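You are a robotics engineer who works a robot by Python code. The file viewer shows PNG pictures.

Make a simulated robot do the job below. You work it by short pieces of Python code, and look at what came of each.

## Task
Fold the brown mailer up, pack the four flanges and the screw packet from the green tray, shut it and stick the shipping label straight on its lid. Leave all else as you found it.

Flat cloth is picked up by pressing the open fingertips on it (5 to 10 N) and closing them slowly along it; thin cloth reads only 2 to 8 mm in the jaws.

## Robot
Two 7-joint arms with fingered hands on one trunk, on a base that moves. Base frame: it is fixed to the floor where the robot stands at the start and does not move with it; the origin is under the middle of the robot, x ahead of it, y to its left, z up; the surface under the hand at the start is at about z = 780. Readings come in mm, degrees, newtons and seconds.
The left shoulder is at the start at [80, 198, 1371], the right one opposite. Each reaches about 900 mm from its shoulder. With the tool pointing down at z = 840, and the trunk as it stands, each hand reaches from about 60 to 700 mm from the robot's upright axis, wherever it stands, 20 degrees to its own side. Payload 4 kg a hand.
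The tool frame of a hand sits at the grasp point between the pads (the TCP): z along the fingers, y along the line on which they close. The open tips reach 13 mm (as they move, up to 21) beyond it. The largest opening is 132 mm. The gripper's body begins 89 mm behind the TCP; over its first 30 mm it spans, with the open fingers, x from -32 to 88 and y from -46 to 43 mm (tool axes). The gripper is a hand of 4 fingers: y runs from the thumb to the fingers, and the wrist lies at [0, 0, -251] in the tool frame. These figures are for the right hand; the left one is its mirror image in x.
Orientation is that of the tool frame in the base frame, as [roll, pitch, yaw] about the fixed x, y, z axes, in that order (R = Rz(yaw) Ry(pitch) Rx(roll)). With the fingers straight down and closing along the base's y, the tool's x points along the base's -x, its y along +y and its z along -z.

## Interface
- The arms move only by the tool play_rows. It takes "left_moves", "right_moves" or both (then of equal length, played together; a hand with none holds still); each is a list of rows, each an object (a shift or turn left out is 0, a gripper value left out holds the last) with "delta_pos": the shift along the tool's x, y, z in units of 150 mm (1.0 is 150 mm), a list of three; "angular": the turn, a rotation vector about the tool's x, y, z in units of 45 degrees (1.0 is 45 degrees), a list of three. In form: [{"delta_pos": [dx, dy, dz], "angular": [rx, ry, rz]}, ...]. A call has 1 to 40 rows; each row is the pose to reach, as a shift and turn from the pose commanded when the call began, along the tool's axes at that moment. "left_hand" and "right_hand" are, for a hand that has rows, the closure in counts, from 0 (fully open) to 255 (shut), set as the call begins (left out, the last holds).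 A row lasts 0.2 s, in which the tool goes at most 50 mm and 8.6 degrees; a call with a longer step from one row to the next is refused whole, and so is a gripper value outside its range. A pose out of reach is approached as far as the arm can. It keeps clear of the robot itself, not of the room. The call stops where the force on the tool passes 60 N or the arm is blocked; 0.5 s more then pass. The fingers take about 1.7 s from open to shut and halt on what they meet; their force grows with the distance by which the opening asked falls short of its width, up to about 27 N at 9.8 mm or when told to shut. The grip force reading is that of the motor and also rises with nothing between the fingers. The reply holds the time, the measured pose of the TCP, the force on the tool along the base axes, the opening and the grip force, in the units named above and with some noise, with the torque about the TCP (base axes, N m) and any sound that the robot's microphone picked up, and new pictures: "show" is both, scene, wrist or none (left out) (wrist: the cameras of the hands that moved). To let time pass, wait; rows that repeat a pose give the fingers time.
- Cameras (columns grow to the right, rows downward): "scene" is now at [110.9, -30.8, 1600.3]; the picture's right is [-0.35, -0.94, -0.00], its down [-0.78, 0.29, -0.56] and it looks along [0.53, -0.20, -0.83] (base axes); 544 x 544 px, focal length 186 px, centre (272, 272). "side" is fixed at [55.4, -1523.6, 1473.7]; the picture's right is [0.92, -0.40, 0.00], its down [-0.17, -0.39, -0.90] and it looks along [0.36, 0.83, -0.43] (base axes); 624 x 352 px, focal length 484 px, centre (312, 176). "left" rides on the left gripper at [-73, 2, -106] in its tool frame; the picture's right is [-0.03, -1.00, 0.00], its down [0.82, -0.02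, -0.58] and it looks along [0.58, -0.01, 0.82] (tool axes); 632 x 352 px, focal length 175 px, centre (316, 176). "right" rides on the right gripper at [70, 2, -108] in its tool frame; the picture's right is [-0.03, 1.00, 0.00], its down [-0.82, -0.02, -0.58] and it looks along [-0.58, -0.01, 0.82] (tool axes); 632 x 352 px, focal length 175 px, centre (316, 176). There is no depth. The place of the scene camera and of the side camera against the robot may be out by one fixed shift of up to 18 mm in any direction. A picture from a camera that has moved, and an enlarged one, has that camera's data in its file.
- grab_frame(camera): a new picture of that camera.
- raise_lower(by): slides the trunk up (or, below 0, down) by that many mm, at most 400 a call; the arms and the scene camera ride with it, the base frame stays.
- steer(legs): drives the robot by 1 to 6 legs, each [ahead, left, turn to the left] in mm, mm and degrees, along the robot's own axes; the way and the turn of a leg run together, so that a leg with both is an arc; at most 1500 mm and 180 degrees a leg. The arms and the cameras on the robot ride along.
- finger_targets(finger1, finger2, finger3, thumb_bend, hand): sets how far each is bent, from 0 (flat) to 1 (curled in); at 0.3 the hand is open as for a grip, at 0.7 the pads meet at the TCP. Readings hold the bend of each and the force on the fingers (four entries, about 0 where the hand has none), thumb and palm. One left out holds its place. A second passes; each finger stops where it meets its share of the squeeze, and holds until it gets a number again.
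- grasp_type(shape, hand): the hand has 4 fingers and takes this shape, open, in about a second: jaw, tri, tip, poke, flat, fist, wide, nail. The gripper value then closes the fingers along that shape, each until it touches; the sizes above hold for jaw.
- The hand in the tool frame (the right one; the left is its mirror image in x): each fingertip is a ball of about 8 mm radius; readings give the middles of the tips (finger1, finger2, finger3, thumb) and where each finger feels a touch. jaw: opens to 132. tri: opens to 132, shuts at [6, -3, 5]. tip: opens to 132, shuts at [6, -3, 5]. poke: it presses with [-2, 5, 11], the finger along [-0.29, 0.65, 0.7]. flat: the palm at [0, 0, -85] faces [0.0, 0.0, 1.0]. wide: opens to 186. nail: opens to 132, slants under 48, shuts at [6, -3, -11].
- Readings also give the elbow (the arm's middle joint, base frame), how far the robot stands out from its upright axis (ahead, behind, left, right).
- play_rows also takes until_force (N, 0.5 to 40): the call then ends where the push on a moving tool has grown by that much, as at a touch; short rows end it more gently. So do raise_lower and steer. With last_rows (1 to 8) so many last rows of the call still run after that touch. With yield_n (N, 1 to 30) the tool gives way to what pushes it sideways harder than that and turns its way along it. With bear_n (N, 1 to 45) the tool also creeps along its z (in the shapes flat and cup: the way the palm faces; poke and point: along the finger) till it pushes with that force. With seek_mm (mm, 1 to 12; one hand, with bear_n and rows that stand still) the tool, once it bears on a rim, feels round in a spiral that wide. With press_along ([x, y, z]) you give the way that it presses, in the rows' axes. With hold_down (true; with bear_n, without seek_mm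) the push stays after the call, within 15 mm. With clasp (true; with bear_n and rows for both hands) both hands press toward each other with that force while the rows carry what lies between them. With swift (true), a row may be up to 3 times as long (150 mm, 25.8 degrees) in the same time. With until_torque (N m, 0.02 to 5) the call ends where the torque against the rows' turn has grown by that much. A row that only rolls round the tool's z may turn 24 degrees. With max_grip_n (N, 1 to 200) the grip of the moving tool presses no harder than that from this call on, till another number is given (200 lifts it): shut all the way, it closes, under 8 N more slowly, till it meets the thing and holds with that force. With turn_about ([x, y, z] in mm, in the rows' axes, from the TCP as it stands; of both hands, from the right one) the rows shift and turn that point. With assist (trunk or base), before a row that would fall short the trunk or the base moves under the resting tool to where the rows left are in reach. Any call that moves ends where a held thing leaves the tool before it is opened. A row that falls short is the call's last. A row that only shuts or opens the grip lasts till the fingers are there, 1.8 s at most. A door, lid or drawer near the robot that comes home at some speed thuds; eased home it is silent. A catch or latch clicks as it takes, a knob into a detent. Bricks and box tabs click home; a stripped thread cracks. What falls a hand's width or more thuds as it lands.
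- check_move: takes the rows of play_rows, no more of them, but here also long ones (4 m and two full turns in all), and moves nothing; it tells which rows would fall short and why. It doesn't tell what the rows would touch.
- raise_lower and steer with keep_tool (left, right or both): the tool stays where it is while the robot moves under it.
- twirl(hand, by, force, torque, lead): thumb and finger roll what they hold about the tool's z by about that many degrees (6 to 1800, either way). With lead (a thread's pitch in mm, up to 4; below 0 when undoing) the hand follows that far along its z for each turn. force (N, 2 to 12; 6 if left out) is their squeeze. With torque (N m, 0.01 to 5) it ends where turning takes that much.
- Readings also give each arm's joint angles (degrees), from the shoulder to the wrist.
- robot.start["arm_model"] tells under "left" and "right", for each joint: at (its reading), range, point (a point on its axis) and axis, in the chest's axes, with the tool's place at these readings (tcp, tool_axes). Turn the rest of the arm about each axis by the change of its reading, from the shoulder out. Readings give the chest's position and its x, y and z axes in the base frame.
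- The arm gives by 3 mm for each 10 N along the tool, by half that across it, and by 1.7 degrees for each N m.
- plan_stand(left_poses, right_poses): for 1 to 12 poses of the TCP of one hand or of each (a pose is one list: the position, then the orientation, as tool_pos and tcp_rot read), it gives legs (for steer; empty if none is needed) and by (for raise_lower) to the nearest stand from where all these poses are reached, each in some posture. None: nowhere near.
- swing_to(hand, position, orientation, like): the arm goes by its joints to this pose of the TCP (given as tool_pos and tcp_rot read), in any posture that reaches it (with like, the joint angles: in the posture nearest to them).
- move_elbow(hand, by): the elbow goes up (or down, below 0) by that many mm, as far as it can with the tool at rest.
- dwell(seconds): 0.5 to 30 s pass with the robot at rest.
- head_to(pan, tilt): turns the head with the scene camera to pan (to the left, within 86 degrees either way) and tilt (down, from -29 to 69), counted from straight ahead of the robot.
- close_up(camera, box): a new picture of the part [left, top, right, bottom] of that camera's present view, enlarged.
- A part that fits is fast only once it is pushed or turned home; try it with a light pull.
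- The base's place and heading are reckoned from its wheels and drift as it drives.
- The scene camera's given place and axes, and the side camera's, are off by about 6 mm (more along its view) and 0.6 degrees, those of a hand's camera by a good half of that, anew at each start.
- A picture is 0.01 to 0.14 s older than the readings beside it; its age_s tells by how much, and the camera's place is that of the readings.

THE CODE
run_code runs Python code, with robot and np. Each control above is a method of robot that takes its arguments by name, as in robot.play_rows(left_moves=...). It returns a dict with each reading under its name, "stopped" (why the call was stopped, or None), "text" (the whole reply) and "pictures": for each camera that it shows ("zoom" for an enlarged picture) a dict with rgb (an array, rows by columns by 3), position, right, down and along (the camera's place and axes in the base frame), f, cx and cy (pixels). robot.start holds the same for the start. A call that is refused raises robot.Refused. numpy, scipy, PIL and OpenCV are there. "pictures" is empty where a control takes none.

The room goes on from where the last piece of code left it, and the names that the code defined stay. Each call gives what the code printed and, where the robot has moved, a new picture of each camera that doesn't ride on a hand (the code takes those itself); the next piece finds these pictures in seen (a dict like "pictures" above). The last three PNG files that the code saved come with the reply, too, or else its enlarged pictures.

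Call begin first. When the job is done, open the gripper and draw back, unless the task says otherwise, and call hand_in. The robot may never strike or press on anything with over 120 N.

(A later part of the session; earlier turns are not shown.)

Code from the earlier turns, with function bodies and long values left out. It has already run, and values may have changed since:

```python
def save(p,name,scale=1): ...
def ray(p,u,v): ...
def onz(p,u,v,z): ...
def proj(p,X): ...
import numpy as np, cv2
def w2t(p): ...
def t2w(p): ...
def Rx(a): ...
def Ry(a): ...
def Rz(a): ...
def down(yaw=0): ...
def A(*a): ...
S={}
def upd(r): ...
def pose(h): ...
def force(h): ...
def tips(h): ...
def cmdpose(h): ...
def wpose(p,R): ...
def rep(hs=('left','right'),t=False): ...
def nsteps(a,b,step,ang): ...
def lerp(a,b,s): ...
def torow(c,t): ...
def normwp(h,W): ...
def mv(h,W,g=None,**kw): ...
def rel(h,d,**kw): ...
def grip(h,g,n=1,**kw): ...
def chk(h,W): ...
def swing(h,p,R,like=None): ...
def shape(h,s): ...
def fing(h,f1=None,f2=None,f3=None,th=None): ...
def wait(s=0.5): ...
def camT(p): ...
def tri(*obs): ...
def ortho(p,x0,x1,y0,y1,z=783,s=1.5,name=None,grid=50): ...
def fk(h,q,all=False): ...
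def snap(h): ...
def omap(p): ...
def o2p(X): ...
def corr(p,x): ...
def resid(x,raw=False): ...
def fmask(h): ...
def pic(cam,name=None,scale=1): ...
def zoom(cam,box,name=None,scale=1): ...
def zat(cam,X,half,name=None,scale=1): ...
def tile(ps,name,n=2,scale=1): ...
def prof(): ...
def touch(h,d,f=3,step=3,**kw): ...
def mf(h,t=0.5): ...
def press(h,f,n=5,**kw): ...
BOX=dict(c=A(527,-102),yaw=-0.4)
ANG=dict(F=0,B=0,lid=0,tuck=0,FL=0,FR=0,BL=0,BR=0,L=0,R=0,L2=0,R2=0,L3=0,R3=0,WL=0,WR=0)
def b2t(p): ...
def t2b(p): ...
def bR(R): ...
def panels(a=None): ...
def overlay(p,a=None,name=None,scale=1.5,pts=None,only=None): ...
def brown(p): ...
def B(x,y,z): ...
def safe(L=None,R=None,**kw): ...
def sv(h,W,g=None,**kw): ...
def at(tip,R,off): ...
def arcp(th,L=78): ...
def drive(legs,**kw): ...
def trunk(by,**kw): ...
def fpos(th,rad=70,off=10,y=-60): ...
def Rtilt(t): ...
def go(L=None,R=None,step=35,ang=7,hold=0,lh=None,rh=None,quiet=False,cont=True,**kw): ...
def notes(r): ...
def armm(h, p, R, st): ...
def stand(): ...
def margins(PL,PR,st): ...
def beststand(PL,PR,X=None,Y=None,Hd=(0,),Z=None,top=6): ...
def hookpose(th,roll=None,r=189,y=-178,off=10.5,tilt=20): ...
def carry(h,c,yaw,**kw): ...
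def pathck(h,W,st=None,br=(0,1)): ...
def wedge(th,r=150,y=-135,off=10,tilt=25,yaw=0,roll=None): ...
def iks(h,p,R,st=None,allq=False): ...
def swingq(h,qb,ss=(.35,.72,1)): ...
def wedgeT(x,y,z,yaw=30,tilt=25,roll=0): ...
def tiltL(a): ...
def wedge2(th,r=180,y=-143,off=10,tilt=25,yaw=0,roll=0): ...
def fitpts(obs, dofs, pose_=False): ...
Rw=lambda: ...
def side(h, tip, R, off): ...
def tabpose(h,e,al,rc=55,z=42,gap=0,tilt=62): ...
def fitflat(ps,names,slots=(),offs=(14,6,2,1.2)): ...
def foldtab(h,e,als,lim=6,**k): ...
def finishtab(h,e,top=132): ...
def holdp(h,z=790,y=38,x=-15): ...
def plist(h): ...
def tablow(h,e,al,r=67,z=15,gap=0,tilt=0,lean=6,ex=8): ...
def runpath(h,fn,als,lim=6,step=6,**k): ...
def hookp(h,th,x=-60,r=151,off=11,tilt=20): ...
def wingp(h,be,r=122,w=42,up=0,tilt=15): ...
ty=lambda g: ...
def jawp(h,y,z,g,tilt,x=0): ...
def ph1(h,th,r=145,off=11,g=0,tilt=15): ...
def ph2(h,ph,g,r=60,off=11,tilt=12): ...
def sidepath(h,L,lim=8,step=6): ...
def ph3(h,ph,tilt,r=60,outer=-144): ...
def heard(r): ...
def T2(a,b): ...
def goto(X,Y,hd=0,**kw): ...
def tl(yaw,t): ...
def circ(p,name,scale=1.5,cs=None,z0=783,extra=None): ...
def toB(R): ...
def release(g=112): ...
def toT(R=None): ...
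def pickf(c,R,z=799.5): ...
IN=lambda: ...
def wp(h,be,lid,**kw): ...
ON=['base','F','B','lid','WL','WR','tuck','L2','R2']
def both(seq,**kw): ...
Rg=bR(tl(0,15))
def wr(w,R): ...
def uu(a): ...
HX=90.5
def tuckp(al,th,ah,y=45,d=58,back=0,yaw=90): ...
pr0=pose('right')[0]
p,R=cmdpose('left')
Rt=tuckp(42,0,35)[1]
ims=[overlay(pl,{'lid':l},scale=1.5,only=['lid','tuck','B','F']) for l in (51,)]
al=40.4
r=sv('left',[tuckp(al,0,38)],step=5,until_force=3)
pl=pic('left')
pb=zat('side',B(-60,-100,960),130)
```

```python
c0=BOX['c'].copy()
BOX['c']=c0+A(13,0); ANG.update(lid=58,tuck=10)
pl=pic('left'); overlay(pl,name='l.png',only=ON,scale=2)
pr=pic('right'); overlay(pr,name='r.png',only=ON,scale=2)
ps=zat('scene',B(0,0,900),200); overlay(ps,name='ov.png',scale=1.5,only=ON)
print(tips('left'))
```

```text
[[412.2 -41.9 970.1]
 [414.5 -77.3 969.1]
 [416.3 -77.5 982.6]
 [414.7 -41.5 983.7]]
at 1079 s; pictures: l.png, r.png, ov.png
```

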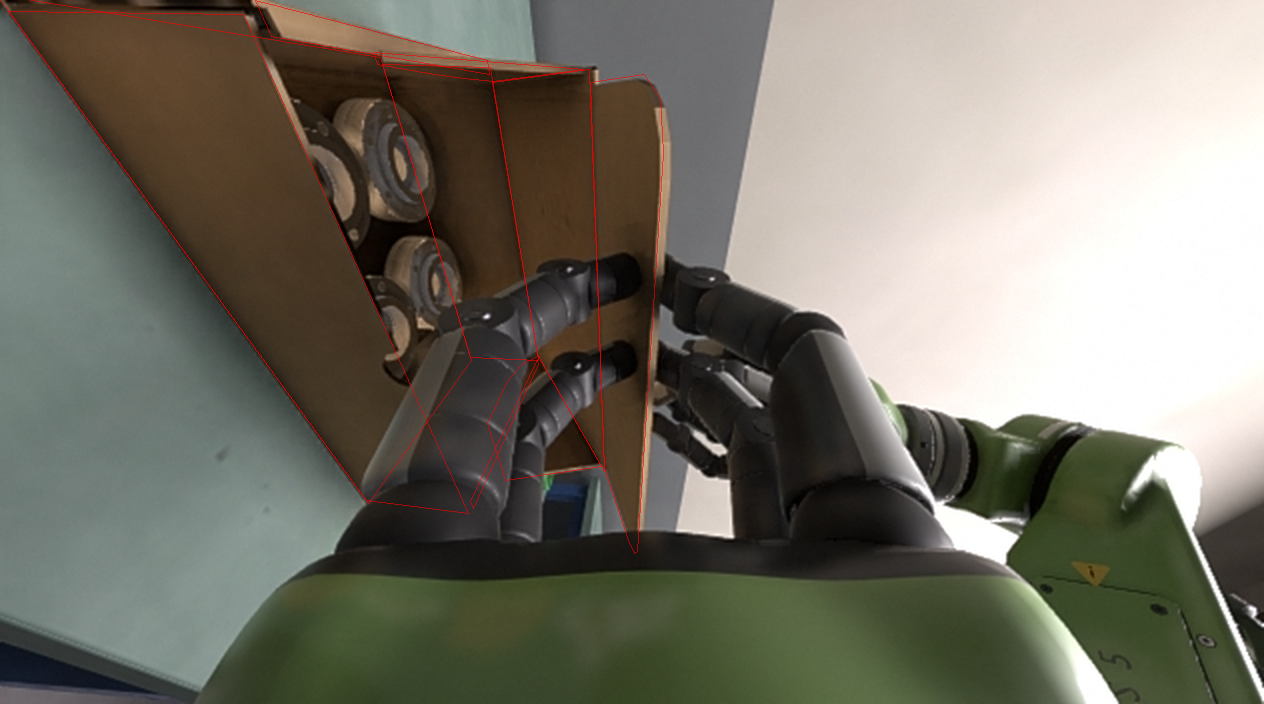

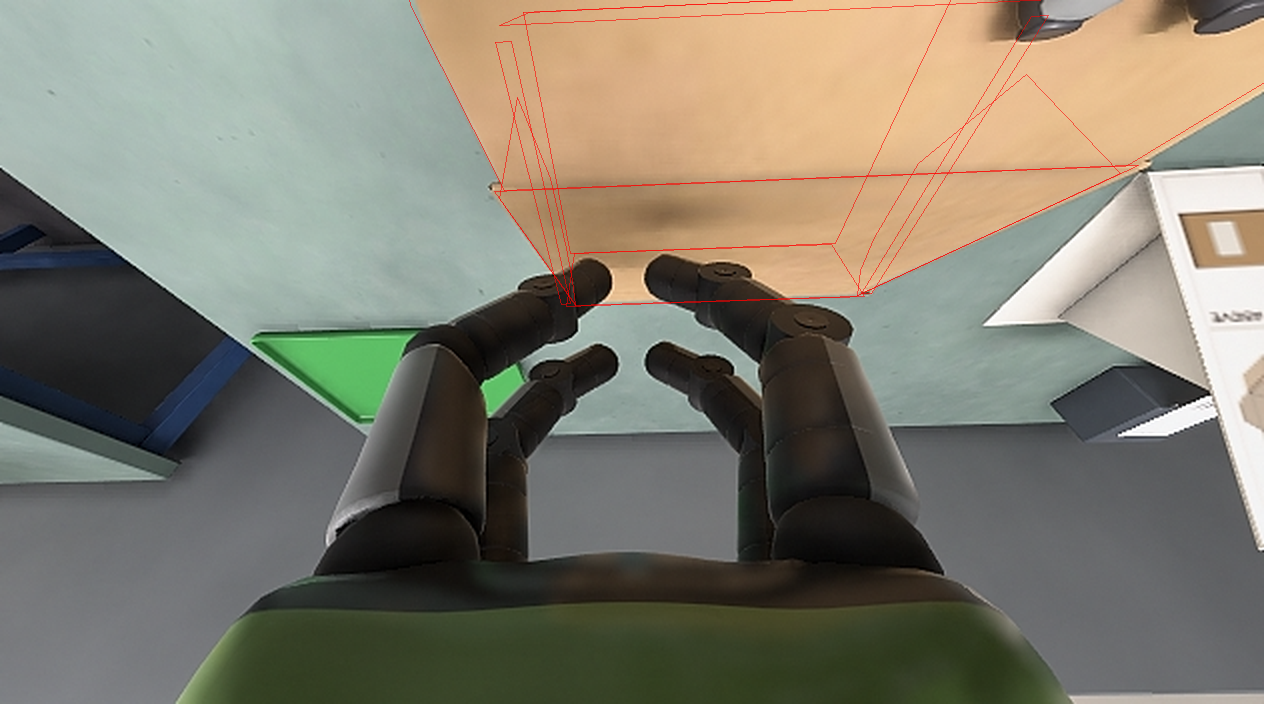

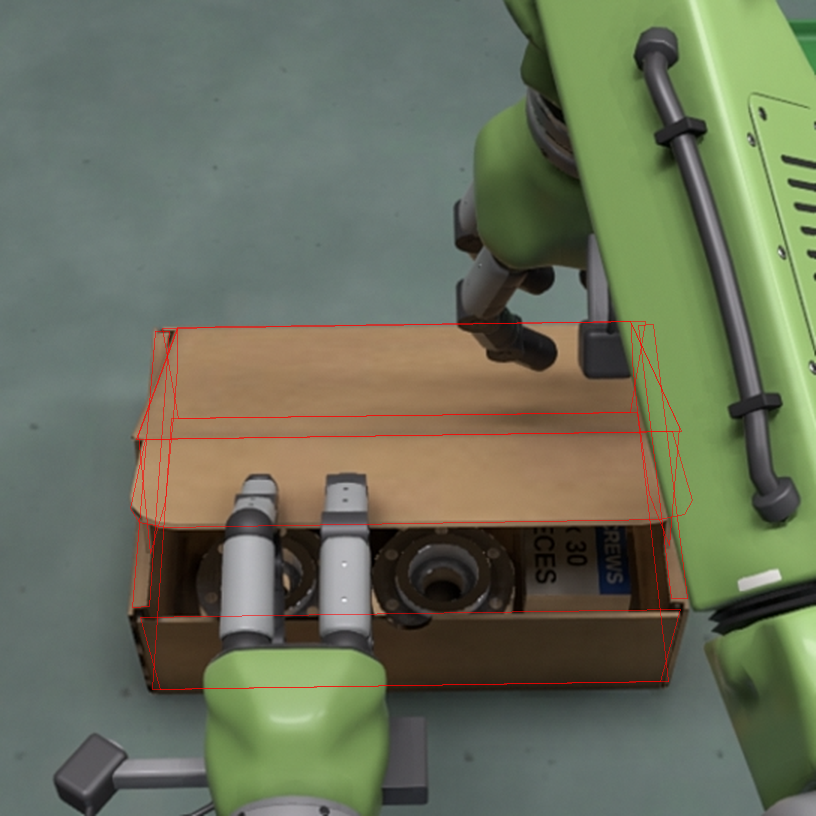

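```python
p,R=cmdpose('left')
sv('left',[tuckp(33,0,25)],step=4,ang=4)
grip('left',170,3,max_grip_n=200)
p,R=cmdpose('left'); sv('left',[(p-R[:,2]*70,R)],step=12)
sv('left',[(A(350,60,1030),R)],step=20)
def lidpt(al,r,y,n=9.5): a=np.radians(al); return b2t(A(HX,y,860.5)+r*uu(al)+n*A(np.sin(a),0,np.cos(a)))
Rg=bR(tl(0,15))
def lp(al,r=150,y=-30): return at(lidpt(al,r,y),Rg,(18,0,5))
sv('right',[lp(42)],step=10)
for a_ in (34,26,18,10,4):
    sv('right',[lp(a_)],step=5,hold=2); print(a_,mf('right'),S['right_finger forces'])
pb=zat('side',B(-30,-100,880),130); overlay(pb,{'lid':86.5,'tuck':0},name='d.png',only=ON)
```

```text
L p [416.8 -60.4 987.6] z [ 90.   1. -43.] y [-43.  -1. -90.] F [ 2.1  0.5 -0.9] w 2.3 gf 17.9 ff [15.9, 15.0, 15.5, 0.1, 16.0, 0.0]
L p [415.7 -59.  988.6] z [ 90.   1. -43.] y [-43.  -1. -90.] F [-0.5  0.2  0. ] w 44.0 gf 0.1 ff [0.0, 0.1, 0.1, 0.0, 0.0, 0.0]
L p [ 351.6  -60.9 1018.7] z [ 90.   1. -43.] y [-43.  -1. -90.] F [ 0.4  0.4 -1.2] w 44.0 gf 0.1 ff [0.0, 0.1, 0.0, 0.0, 0.0, 0.0]
L p [ 349.5   60.5 1027.1] z [ 91.   2. -42.] y [-42.  -1. -91.] F [-1.4 -0.9 -0.6] w 44.0 gf 0.0 ff [0.0, 0.0, 0.0, 0.0, 0.0, 0.0]
R p [ 528.5 -134.1  977.7] z [ 26.   1. -97.] y [ -2. 100.   0.] F [ 0.8 -0.4 -0.7] w 11.9 gf 0.1 ff [0.0, 0.0, 0.0, 0.1, 0.0, 0.1]
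R p [ 515.8 -133.2  961.2] z [ 26.   1. -97.] y [ -2. 100.   0.] F [0.7 1.  0.2] w 11.7 gf 0.1 ff [1.3, 0.0, 0.0, 0.0, 0.1, 0.0]
34 [1.2 0.7 0.9] [1.3, 0.0, 0.1, 0.1, 0.0, 0.1]
R p [ 502.7 -133.6  943.6] z [ 26.   1. -97.] y [ -2. 100.   0.] F [ 1.  -0.3  1.3] w 8.9 gf 0.0 ff [0.4, 0.1, 0.0, 0.0, 1.3, 0.0]
26 [0.6 0.2 1.6] [0.9, 0.0, 0.1, 0.1, 0.9, 0.0]
R p [ 492.9 -134.2  925.9] z [ 26.   1. -97.] y [ -2. 100.   0.] F [ 1.1 -0.6  0.5] w 10.5 gf 0.1 ff [1.6, 0.0, 0.1, 0.1, 0.0, 0.1]
18 [ 0.9 -0.1  1.1] [0.9, 0.0, 0.1, 0.0, 0.0, 0.0]
R p [ 486.6 -134.7  905.7] z [ 26.   1. -97.] y [ -2. 100.   0.] F [-0.2  0.2  0. ] w 10.3 gf 0.1 ff [0.1, 0.1, 0.0, 0.0, 0.6, 0.0]
10 [-0.   0.3  0.4] [0.1, 0.1, 0.0, 0.0, 0.4, 0.0]
R p [ 483.9 -133.1  890.3] z [ 26.   1. -97.] y [ -2. 100.   0.] F [ 1.2 -1.4  1. ] w 10.6 gf 0.1 ff [0.1, 0.1, 0.1, 0.1, 1.5, 0.0]
4 [-0.  -0.8  1.5] [0.1, 0.1, 0.0, 0.1, 1.3, 0.1]
at 1099 s; pictures: scene, side, d.png
```

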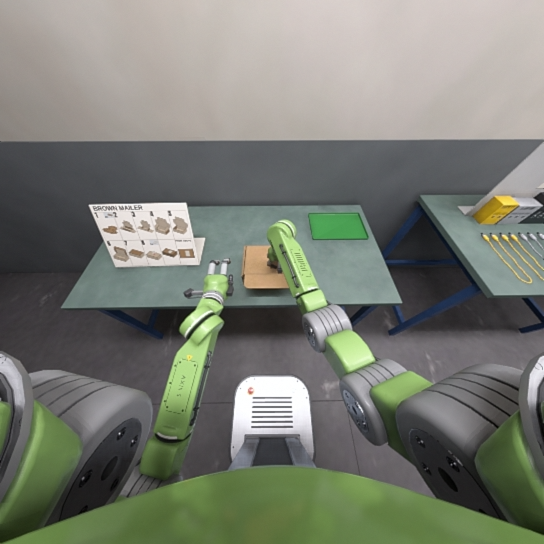

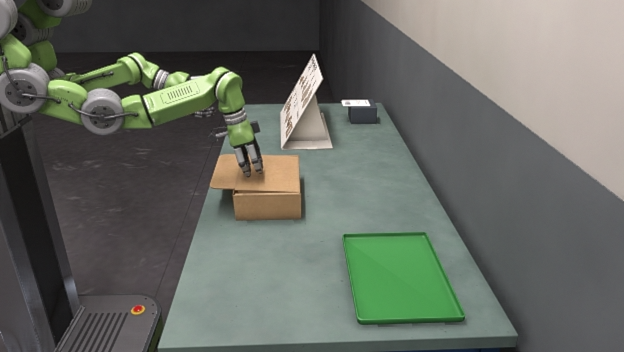

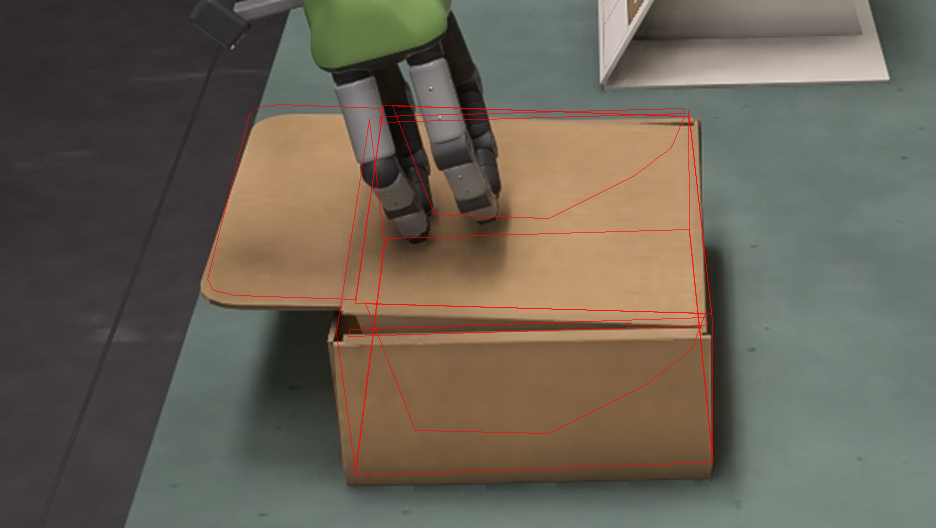

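```python
sv('right',[lp(1.5)],step=3,hold=10); print(mf('right'),S['right_finger forces'])
for a_ in (5,10,16,24,32,42):
    sv('right',[lp(a_)],step=4,hold=3,quiet=True); print(a_,mf('right'),S['right_finger forces'])
pb=zat('side',B(-30,-100,900),130); 
for l in (60,):
    overlay(pb,{'lid':l,'tuck':0},name='d.png',only=ON)
pl=pic('left'); overlay(pl,{'lid':60,'tuck':0},name='l.png',only=ON,scale=1.5)
```

```text
R p [ 482.1 -133.4  883.5] z [ 26.   1. -97.] y [ -2. 100.   0.] F [0.3 1.  0.9] w 11.0 gf 0.0 ff [0.2, 0.1, 0.0, 0.0, 0.1, 0.0]
[-0.   0.3  0.2] [0.3, 0.0, 0.0, 0.0, 0.0, 0.1]
5 [ 0.2 -0.   0.5] [0.1, 0.0, 0.1, 0.0, 0.0, 0.0]
10 [ 0.1  0.1 -0.2] [0.1, 0.0, 0.0, 0.0, 0.0, 0.1]
16 [0.1 0.  0.2] [0.1, 0.0, 0.0, 0.0, 0.1, 0.0]
24 [ 0. -0.  0.] [0.1, 0.0, 0.0, 0.0, 0.0, 0.0]
32 [ 0.1 -0.2  0.3] [0.0, 0.1, 0.0, 0.1, 0.0, 0.0]
42 [-0.1 -0.2  0.1] [0.0, 0.1, 0.1, 0.0, 0.1, 0.0]
at 1116 s; pictures: scene, side, d.png, l.png
```

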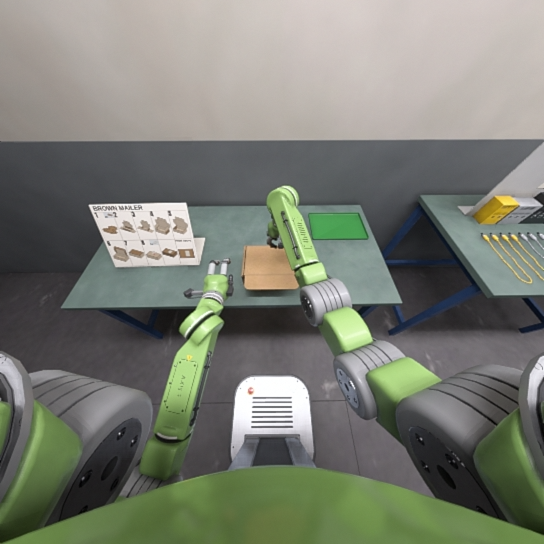

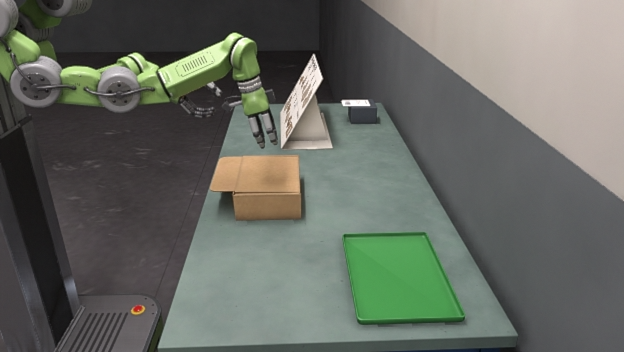

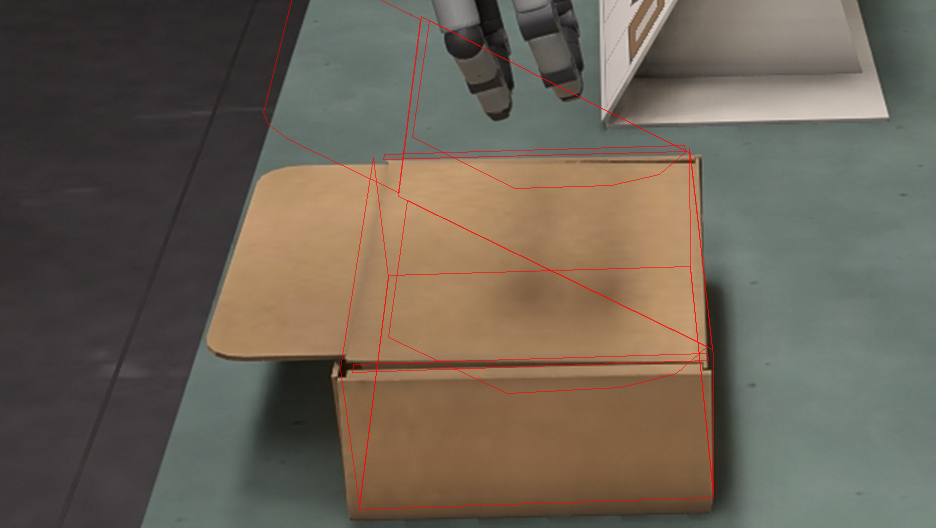

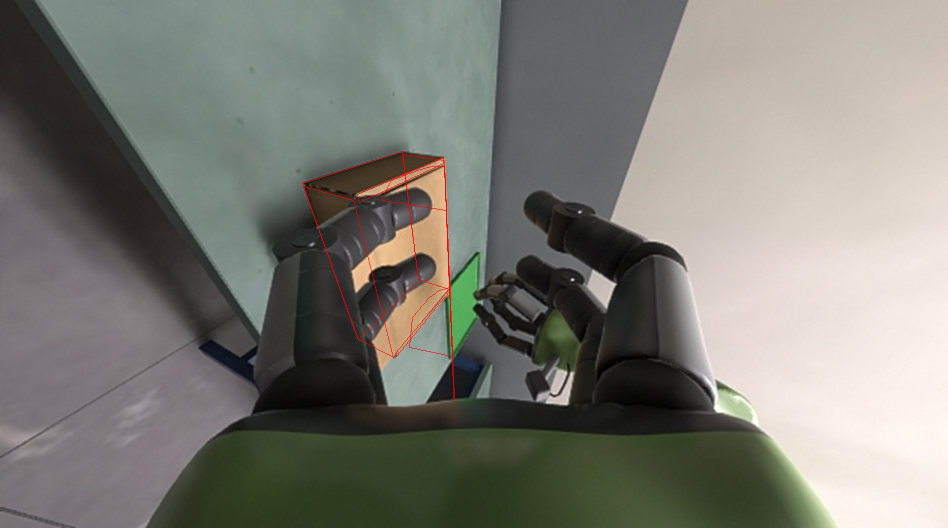

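```python
def lpush(ph,al,ah,d=52,gap=0,y=0):
    f=np.radians(ph); t=A(-np.cos(f),0,-np.sin(f)); n=A(-np.sin(f),0,np.cos(f))
    P=A(HX,y,860.5)+174*uu(al)+d*t+(9.5+gap)*n
    return at(b2t(P),bR(Ry(-(90-ah))@down(180)),(-18,0,2.5))
def rstop(dx=0,dz=0): return at(B(102+dx,0,852+dz),bR(tl(0,15)),(18,0,5))
PATH=[(0,1,60),(10,1,54),(20,1.6,47),(30,2.4,40),(40,3.5,33),(48,4.8,27),(55,6.3,22),(61,8.5,17),(65,11.5,13),(68,15.5,10),(69.5,20,8),(70,24.8,6)]
for st in ([-70,-107,15,1290],[-50,-107,12,1290],[-70,-130,20,1290]):
    print(st)
    pathck('right',[rstop(10,40),rstop()],st=A(*st),br=(1,))
    pathck('left',[lpush(0,1,60,gap=40)]+[lpush(*q) for q in PATH[::2]]+[lpush(78,24.8,4),lpush(80,20,4),lpush(80,20,4,gap=40)],st=A(*st),br=(1,))
```

```text
[-70, -107, 15, 1290]
[ 654. -100.  901.]   25 [  -3   29   42   28   28 -104  -41]
[ 644. -100.  861.]   23 [ -4  26  41  29  26 -98 -43]
[ 405. -105.  924.]    7 [ -48    3   25   98   27 -125  -19]
[ 405. -105.  884.]    7 [-48 -29  86  42   9 -90 -28]
[ 402. -105.  871.]    8 [-53 -37  80  53  -8 -75 -25]
[ 405. -105.  861.]   11 [-57 -30  52  74 -25 -66 -17]
[ 410. -105.  860.]   13 [-59 -24  36  80 -43 -59  -7]
[ 417. -105.  870.]   14 [-60 -21  30  79 -59 -54   5]
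[ 426. -105.  893.]   13 [-59 -21  31  78 -67 -53   9]
[ 437. -104.  903.]   11 [-58 -21  34  73 -75 -51  15]
[ 433. -104.  889.]   11 [-58 -19  30  73 -77 -52  18]
[ 394. -105.  896.]   17 [-64 -27  36  75 -74 -58  20]
[-50, -107, 12, 1290]
[ 654. -100.  901.]   25 [  -7   27   43   33   29 -106  -39]
[ 644. -100.  861.]   25 [ -8  23  45  28  25 -98 -42]
[ 405. -105.  924.]    8 [ -48  -33   84   59   15 -103  -23]
[ 405. -105.  884.]    8 [-48 -35  85  52  10 -93 -25]
[ 402. -105.  871.]   11 [-53 -43  81  58  -9 -76 -21]
[ 405. -105.  861.]   16 [-58 -34  52  78 -26 -69 -13]
[ 410. -105.  860.]   18 [-60 -28  35  84 -44 -63  -3]
[ 417. -105.  870.]   18 [-61 -29  39  76 -61 -59  10]
[ 426. -105.  893.]   17 [-60 -29  40  75 -68 -57  14]
[ 437. -104.  903.]   16 [-59 -25  34  77 -73 -56  16]
[ 433. -104.  889.]   15 [-59 -27  39  70 -77 -56  22]
[ 394. -105.  896.]   22 [-66 -34  43  73 -73 -64  24]
[-70, -130, 20, 1290]
[ 654. -100.  901.]   26 [   0   26   43   32   29 -106  -38]
[ 644. -100.  861.]   25 [  0  22  46  27  25 -98 -41]
[ 405. -105.  924.]    7 [ -49    5   23   98   28 -123  -23]
[ 405. -105.  884.]    6 [-49 -27  86  41  11 -88 -33]
[ 402. -105.  871.]    8 [-53 -36  80  52  -6 -72 -30]
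[ 405. -105.  861.]   11 [-57 -29  52  74 -23 -62 -23]
[ 410. -105.  860.]   13 [-59 -24  36  80 -42 -53 -13]
[ 417. -105.  870.]   14 [-59 -21  30  79 -60 -48   1]
[ 426. -105.  893.]   13 [-59 -21  31  78 -68 -47   6]
[ 437. -104.  903.]   11 [-58 -21  34  73 -77 -45  13]
[ 433. -104.  889.]   11 [-58 -19  30  73 -79 -45  16]
[ 394. -105.  896.]   18 [-63 -27  36  75 -77 -51  18]
at 1116 s; pictures: none, as the robot has not moved
```

```python
for st in ([-80,-190,12,1300],[-90,-170,15,1300],[-70,-180,5,1300]):
    print(st)
    pathck('right',[rstop(10,40),rstop()],st=A(*st),br=(1,))
    pathck('left',[lpush(0,1,60,gap=40)]+[lpush(*q) for q in PATH[::3]]+[lpush(78,24.8,4),lpush(80,20,4,gap=40)],st=A(*st),br=(1,))
print(S['left_joint angles'],pose('left'))
```

```text
[-80, -190, 12, 1300]
[ 654. -100.  901.]    8 [-14  54  20  14  20 -89 -39]
[ 644. -100.  861.]    7 [-14  53  19  10  17 -81 -40]
[ 405. -105.  924.]   13 [ -34   -6   28  104   30 -121  -30]
[ 405. -105.  884.]   13 [ -34  -11   31   98   24 -110  -35]
[ 402. -105.  865.]   17 [-39 -42  62  76 -10 -62 -37]
[ 410. -105.  860.]   21 [-42 -36  42  82 -43 -43 -18]
[ 421. -105.  881.]   20 [-43 -36  43  75 -74 -37   8]
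[ 437. -104.  903.]   18 [-41 -33  41  74 -86 -35  18]
[ 394. -105.  896.]   23 [-47 -42  47  73 -89 -42  26]
[-90, -170, 15, 1300]
[ 654. -100.  901.]   12 [ -8  48  27  15  21 -91 -40]
[ 644. -100.  861.]   11 [ -9  45  25  15  19 -86 -41]
[ 405. -105.  924.]   12 [ -38   -3   31   96   28 -119  -30]
[ 405. -105.  884.]   11 [ -38   -8   35   89   22 -107  -34]
[ 402. -105.  865.]   13 [-44 -37  63  70 -11 -63 -35]
[ 410. -105.  860.]   17 [-47 -28  36  82 -42 -45 -18]
[ 421. -105.  881.]   17 [-47 -28  37  75 -71 -39   6]
[ 437. -104.  903.]   15 [-46 -25  34  74 -82 -37  14]
[ 394. -105.  896.]   21 [-51 -35  43  72 -85 -44  22]
[-70, -180, 5, 1300]
[ 654. -100.  901.]    2 [-20  68   5   9  17 -81 -41]
[ 644. -100.  861.]    1 [-21  67  -1  11  15 -76 -42]
[ 405. -105.  924.]   14 [ -30  -14   34  106   29 -122  -27]
[ 405. -105.  884.]   14 [-30 -43  79  68  14 -92 -37]
[ 402. -105.  865.]   20 [-36 -44  54  88 -11 -66 -32]
[ 410. -105.  860.]   22 [-41 -43  46  84 -48 -47  -9]
[ 421. -105.  881.]   22 [-41 -43  47  76 -75 -43  14]
[ 437. -104.  903.]   22 [-39 -41  46  75 -86 -42  22]
[ 394. -105.  896.]   21 [-47 -45  43  80 -84 -50  26]
[-11.4, -56.3, 49.2, 115.2, -2.4, -51.9, -149.4] (array([ 351.1,   60. , 1029.3]), array([[ 0. , -0.4,  0.9],
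       [-1. , -0. ,  0. ],
       [ 0. , -0.9, -0.4]]))
at 1116 s; pictures: none, as the robot has not moved
```

```python
Rl=lpush(0,1,60)[1]
p,R=cmdpose('left')
sv('left',[(A(400,70,1010),lerp((p,R),(p,Rl),.5)[1]),(A(400,70,990),Rl)],step=20)
goto(-85,-172,14)
trunk(1300-stand()[3],keep_tool='both'); rep()
fing('left',.24,.24,.24,.24)
sv('right',[rstop(14,75)],g=0,step=20)
sv('left',[(lpush(0,1,60,gap=70)[0],Rl)],step=20); wait(.5)
ANG.update(lid=89,tuck=1)
pl=pic('left'); overlay(pl,name='l.png',only=ON,scale=2)
pr=pic('right'); overlay(pr,name='r.png',only=ON,scale=2)
print(S['left_fingertips'],S['left_joint angles'],S['right_joint angles'])
```

```text
L p [401.1  69.8 989. ] z [ 50.   1. -87.] y [   2. -100.    0.] F [1.  0.9 0.4] w 44.0 gf 0.1 ff [0.1, 0.0, 0.0, 0.1, 0.0, 0.1]
robot [ -81.1 -162.1] -6.3
chest [ -77.9 -165.8 1305.1]
L p [391.9 137.1 988.2] z [ 48.  13. -87.] y [ 26. -96.   0.] F [-0.2 -0.2  0.1] w 44.0 gf 0.0 ff [0.1, 0.0, 0.0, 0.0, 0.0, 0.0]
R p [565.7 -29.7 976.8] z [ 25.   7. -97.] y [-26.  97.  -0.] F [-0.6  0.4  0.6] w 11.0 gf 0.0 ff [0.0, 0.0, 0.0, 0.1, 0.0, 0.1]
R p [ 657.8 -101.5  935.9] z [ 26.   1. -97.] y [ -2. 100.   0.] F [-0.3  0.6 -0.3] w 131.9 gf 0.0 ff [0.1, 0.0, 0.0, 0.0, 0.1, 0.1]
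L p [ 404.6 -105.7  955.1] z [ 49.   2. -87.] y [   2. -100.   -1.] F [ 0.5 -0.1  0.1] w 145.7 gf 0.0 ff [0.0, 0.0, 0.0, 0.0, 0.1, 0.0]
[[-17.6, 79.5, 1.4], [16.9, 81.2, 3.0], [17.8, -79.8, 2.7], [-18.2, -80.9, 2.7]] [-39.6, -25.5, 72.6, 70.3, 22.6, -109.8, -31.5] [-9.0, 43.3, 25.3, 33.0, 27.9, -105.8, -34.8]
at 1130 s; pictures: scene, side, l.png, r.png
```

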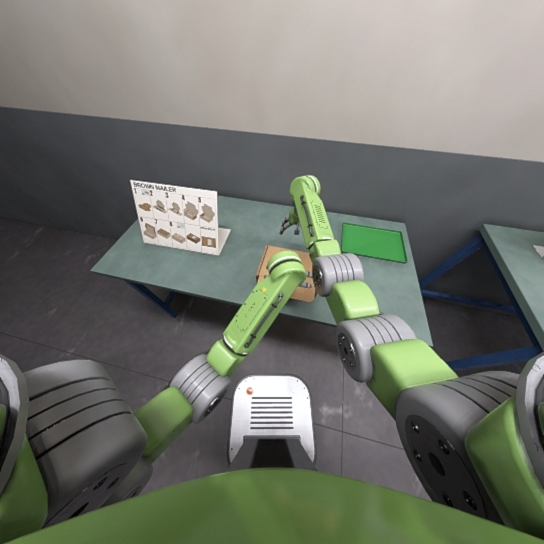

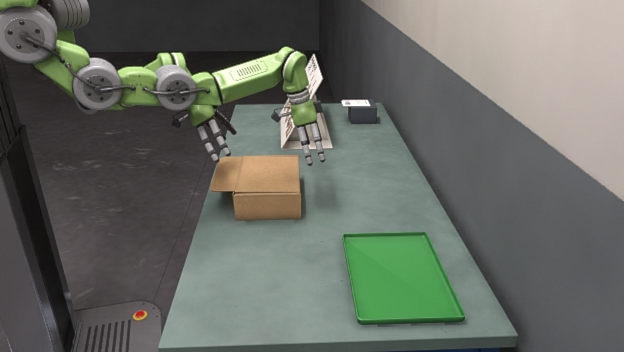

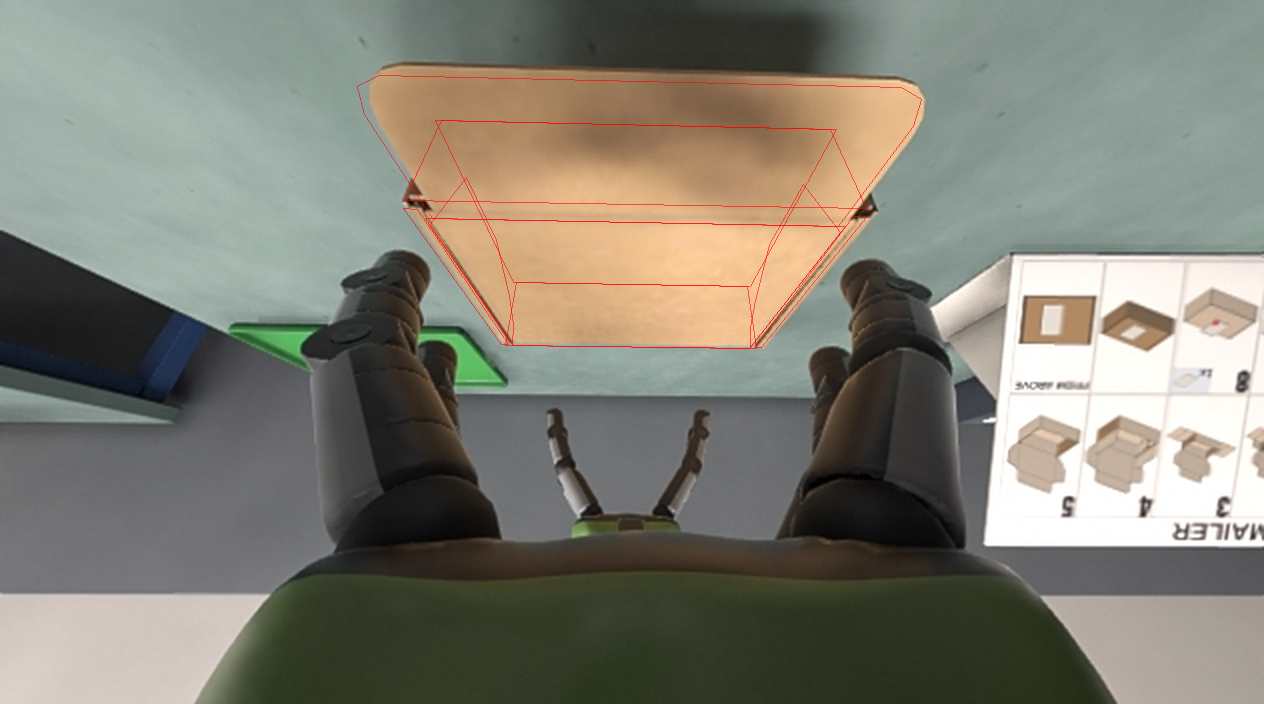

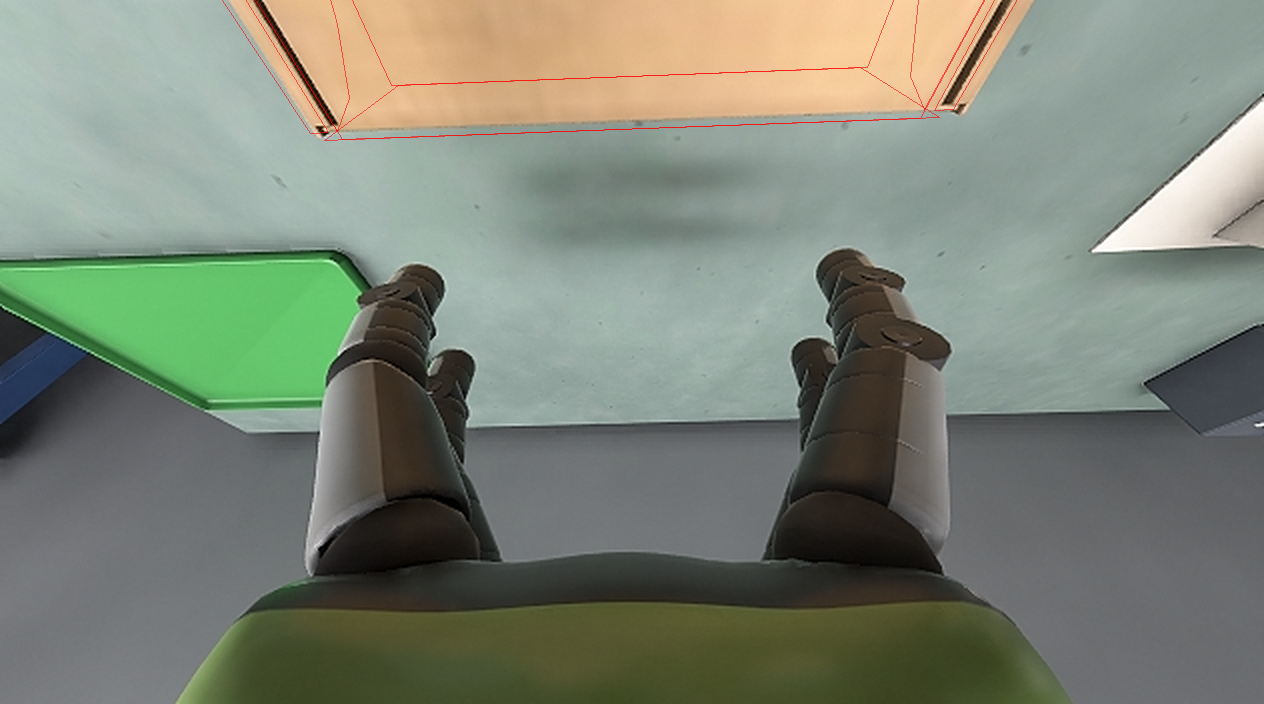

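```python
fitpts([(pr,2,'lid',0,338,129),(pr,2,'lid',3,943,108),(pl,2,'tuck',(3,4),400,66),(pl,2,'tuck',(3,4),897,78),(pl,2,'lid',1,431,208),(pl,2,'lid',2,855,217)],['tuck'],True)
overlay(pl,name='l.png',only=ON,scale=2)
sv('right',[rstop(8,30),rstop(8,0)],step=8)
r=sv('right',[rstop(-6,0)],step=1.5,until_force=1.5)
print(t2b(tips('right')[0]),t2b(tips('right')[3]))
sv('left',[lpush(0,1,60,gap=15)],step=10)
pr=pic('right'); overlay(pr,name='r.png',only=ON,scale=2)
pb=zat('side',B(0,-100,880),130); overlay(pb,name='d.png',only=ON)
```

```text
{'tuck': np.float64(-1.6)} {'c': array([520.8, -98.4]), 'yaw': np.float64(1.0555865223689571)} rms 3.5
R p [647.2 -94.7 861.5] z [ 26.   1. -97.] y [ -2. 100.   0.] F [ 0.1 -0.9 -0.3] w 131.9 gf 0.2 ff [0.0, 0.0, 0.1, 0.0, 0.1, 0.1]
  >> STOPPED: stopped in row 8 (right hand): the force on the tool changed by as much as was asked; the commanded pose now l
R p [638.7 -96.4 862.3] z [ 26.   1. -97.] y [ -2. 100.   0.] F [2.5 0.5 0. ] w 131.9 gf 0.0 ff [1.1, 0.0, 0.1, 0.0, 0.5, 0.0]
[101.9  74.1 853.2] [100.6 -74.1 852.4]
L p [ 398.9 -101.5  899.8] z [ 49.   1. -87.] y [   2. -100.   -0.] F [-0.7  0.7  0.1] w 145.7 gf 0.0 ff [0.0, 0.0, 0.0, 0.0, 0.0, 0.0]
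at 1136 s; pictures: scene, side, l.png, r.png, d.png
```

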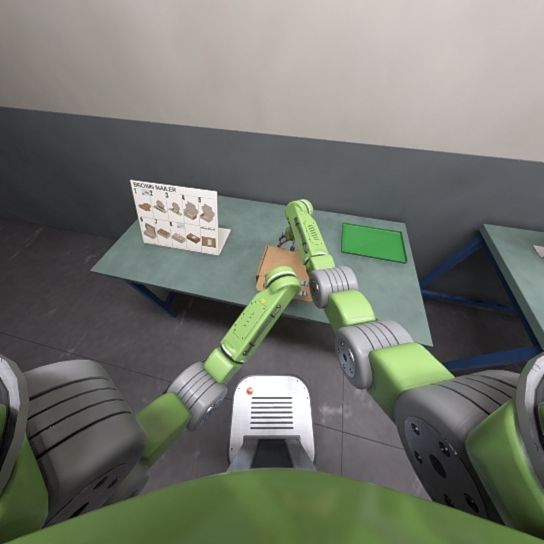

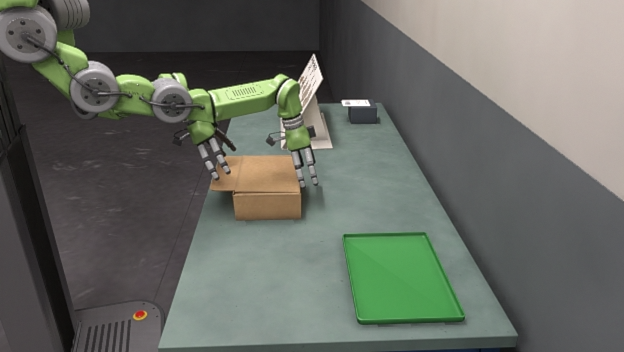

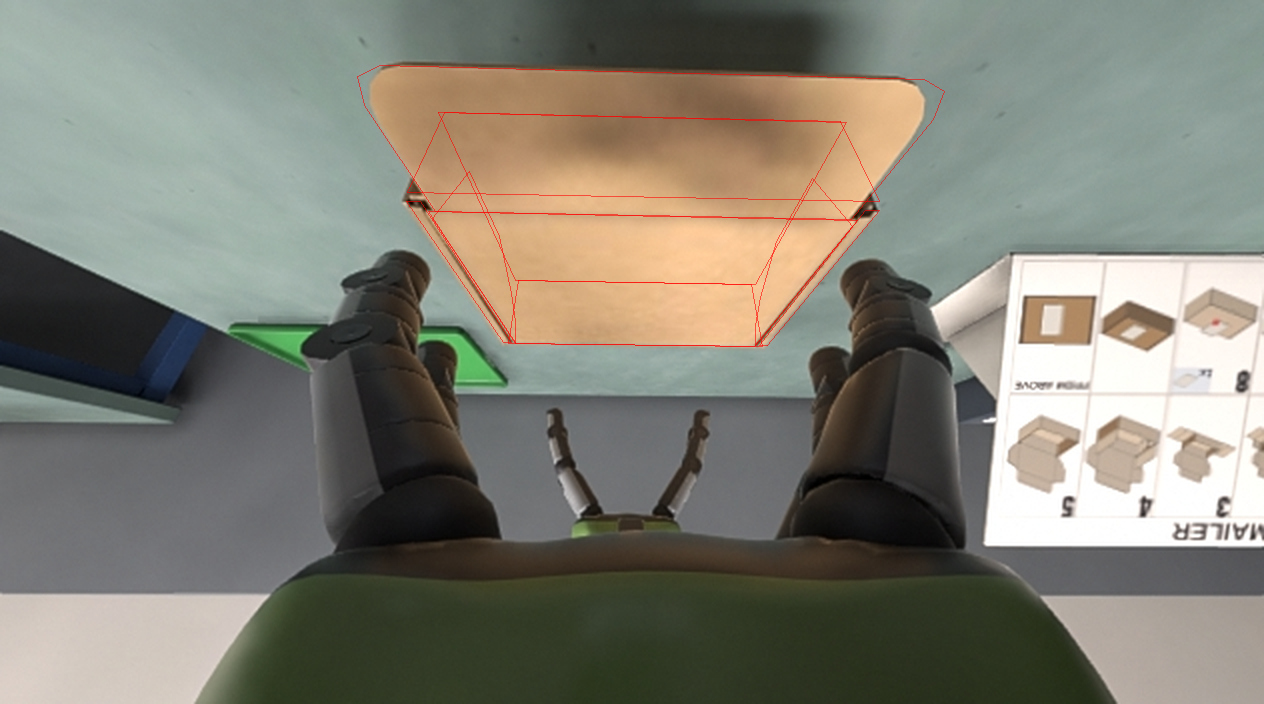

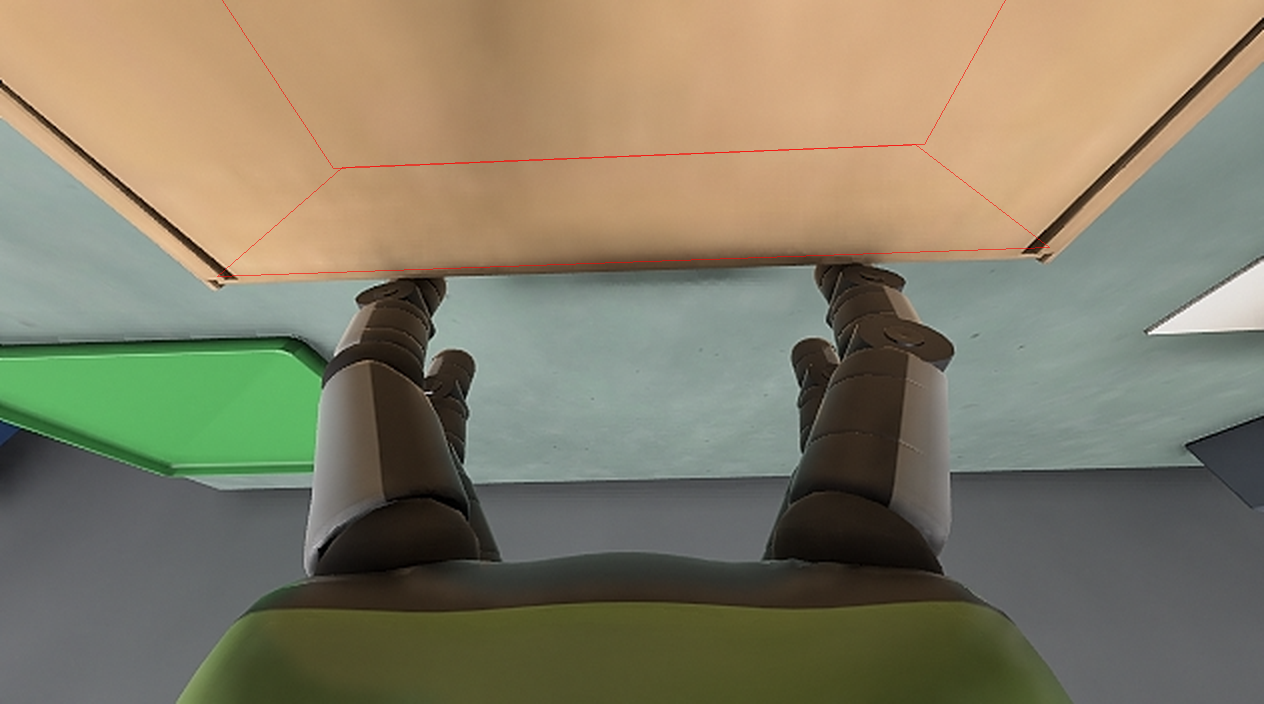

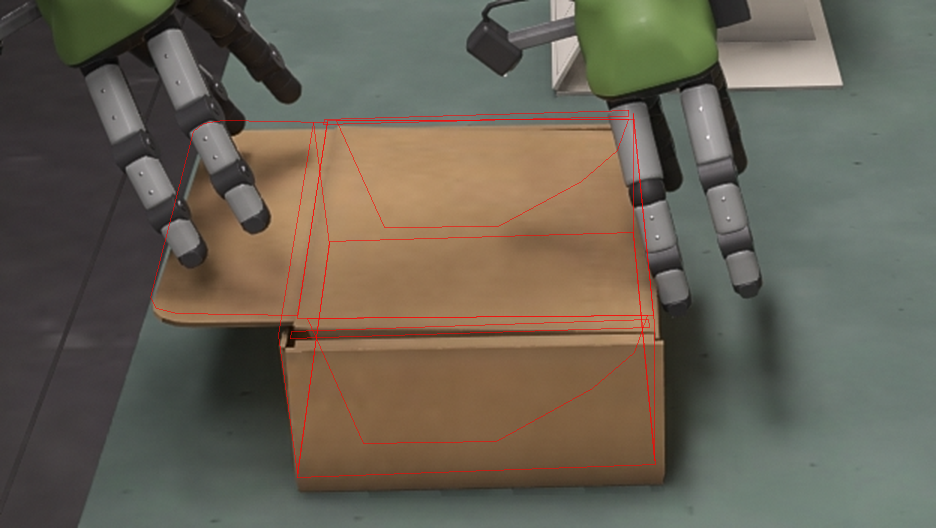

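```python
def showt(al,ph):
    ANG.update(lid=90.5-al,tuck=al+ph)
    pb=zat('side',B(-60,-110,870),100); overlay(pb,name='d.png',only=['lid','tuck','F'])
    pl=pic('left'); overlay(pl,name='l.png',only=['lid','tuck','F'],scale=1.5)
    return pb,pl
for q in PATH[:7]:
    r=sv('left',[lpush(*q)],step=4,ang=3,quiet=True); heard(r); print(q,force('left'),force('right'),S['left_finger forces'])
    if np.linalg.norm(force('left'))>16: break
wait(.5)
pb,pl=showt(q[1],q[0])
```

```text
(0, 1, 60) [-0.1  0.9  1.1] [ 2.4 -0.4  0.1] [0.5, 0.1, 0.1, 0.0, 0.2, 0.1]
(10, 1, 54) [ 0.  -0.6  3. ] [1.6 0.7 0.3] [1.4, 0.0, 0.1, 0.0, 1.4, 0.0]
(20, 1.6, 47) [-2.6  0.3  4.4] [ 1.1 -0.2  0.2] [3.9, 0.0, 0.0, 0.0, 1.5, 0.0]
(30, 2.4, 40) [-3.2  0.1  6.1] [ 1.3 -0.1  0. ] [4.2, 0.0, 0.0, 0.0, 2.5, 0.0]
(40, 3.5, 33) [-4.3 -0.4  6.1] [0.8 0.6 1.2] [5.2, 0.0, 0.0, 0.0, 2.0, 0.0]
(48, 4.8, 27) [-6. -2.  3.] [ 2.6  0.3 -0.2] [1.9, 0.1, 0.0, 0.0, 4.3, 0.1]
(55, 6.3, 22) [-6.5 -1.4  4.3] [2.2 0.4 0.5] [5.2, 0.1, 0.1, 0.1, 1.9, 0.0]
at 1147 s; pictures: scene, side, d.png, l.png
```

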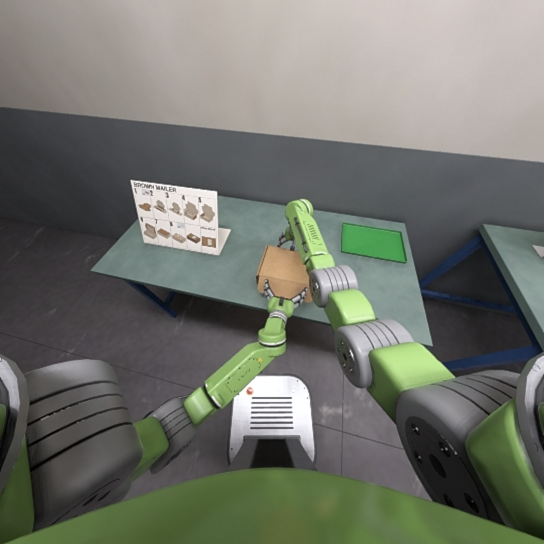

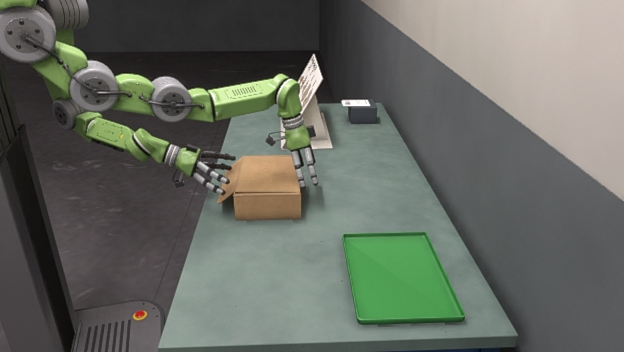

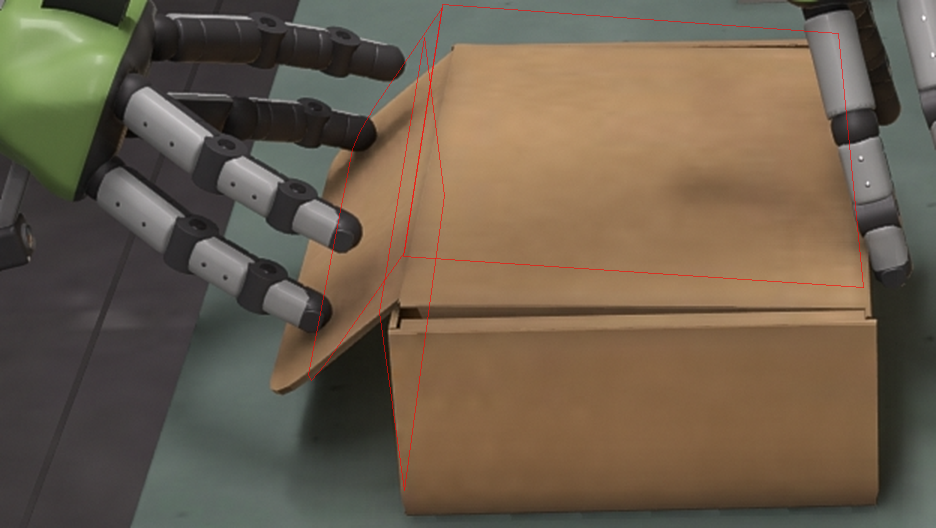

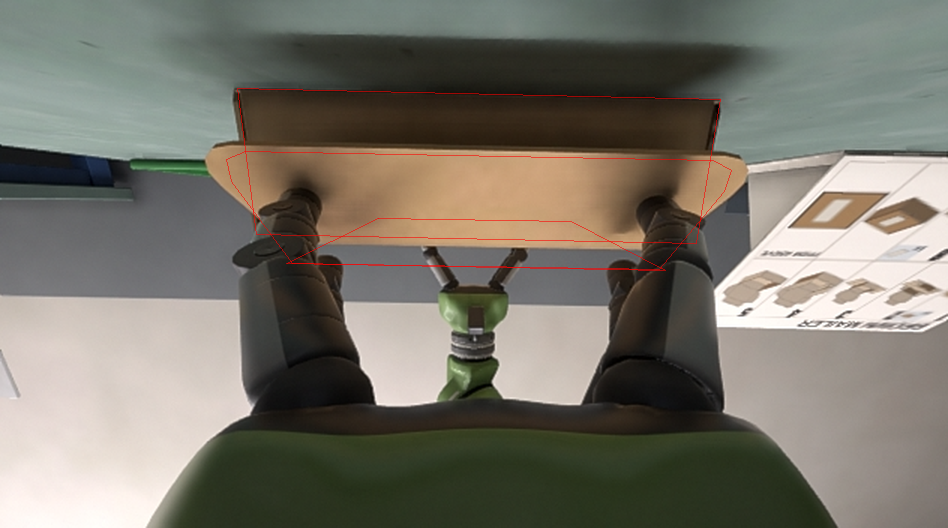

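```python
print(S['left_touch'],S['left_fingertips'])
sv('left',[lpush(40,2,30,d=48),lpush(25,1.5,40),lpush(10,1,50,gap=10),lpush(10,1,50,gap=30)],step=6,ang=4)
fing('left',.1,.1,.1,.1); wait(1); print(S['left_fingertips'],S['left_bend'])
pb,pl=showt(1.5,8)
```

```text
[[-21.4, 85.3, 8.1], None, None, [-21.4, -86.8, 6.7]] [[-17.8, 81.1, 2.6], [16.9, 81.2, 3.0], [17.8, -79.8, 2.7], [-18.3, -82.5, 1.2]]
L p [ 391.7 -100.9  907.7] z [ 64.   1. -76.] y [   2. -100.   -0.] F [-0.2 -0.8  0.3] w 146.4 gf 0.1 ff [0.0, 0.0, 0.1, 0.0, 0.0, 0.0]
[[-18.2, 94.5, -5.9], [17.8, 94.5, -5.6], [18.5, -94.1, -6.5], [-18.1, -94.1, -6.7]] [0.1, 0.1, 0.1, 0.08]
at 1153 s; pictures: scene, side, d.png, l.png
```

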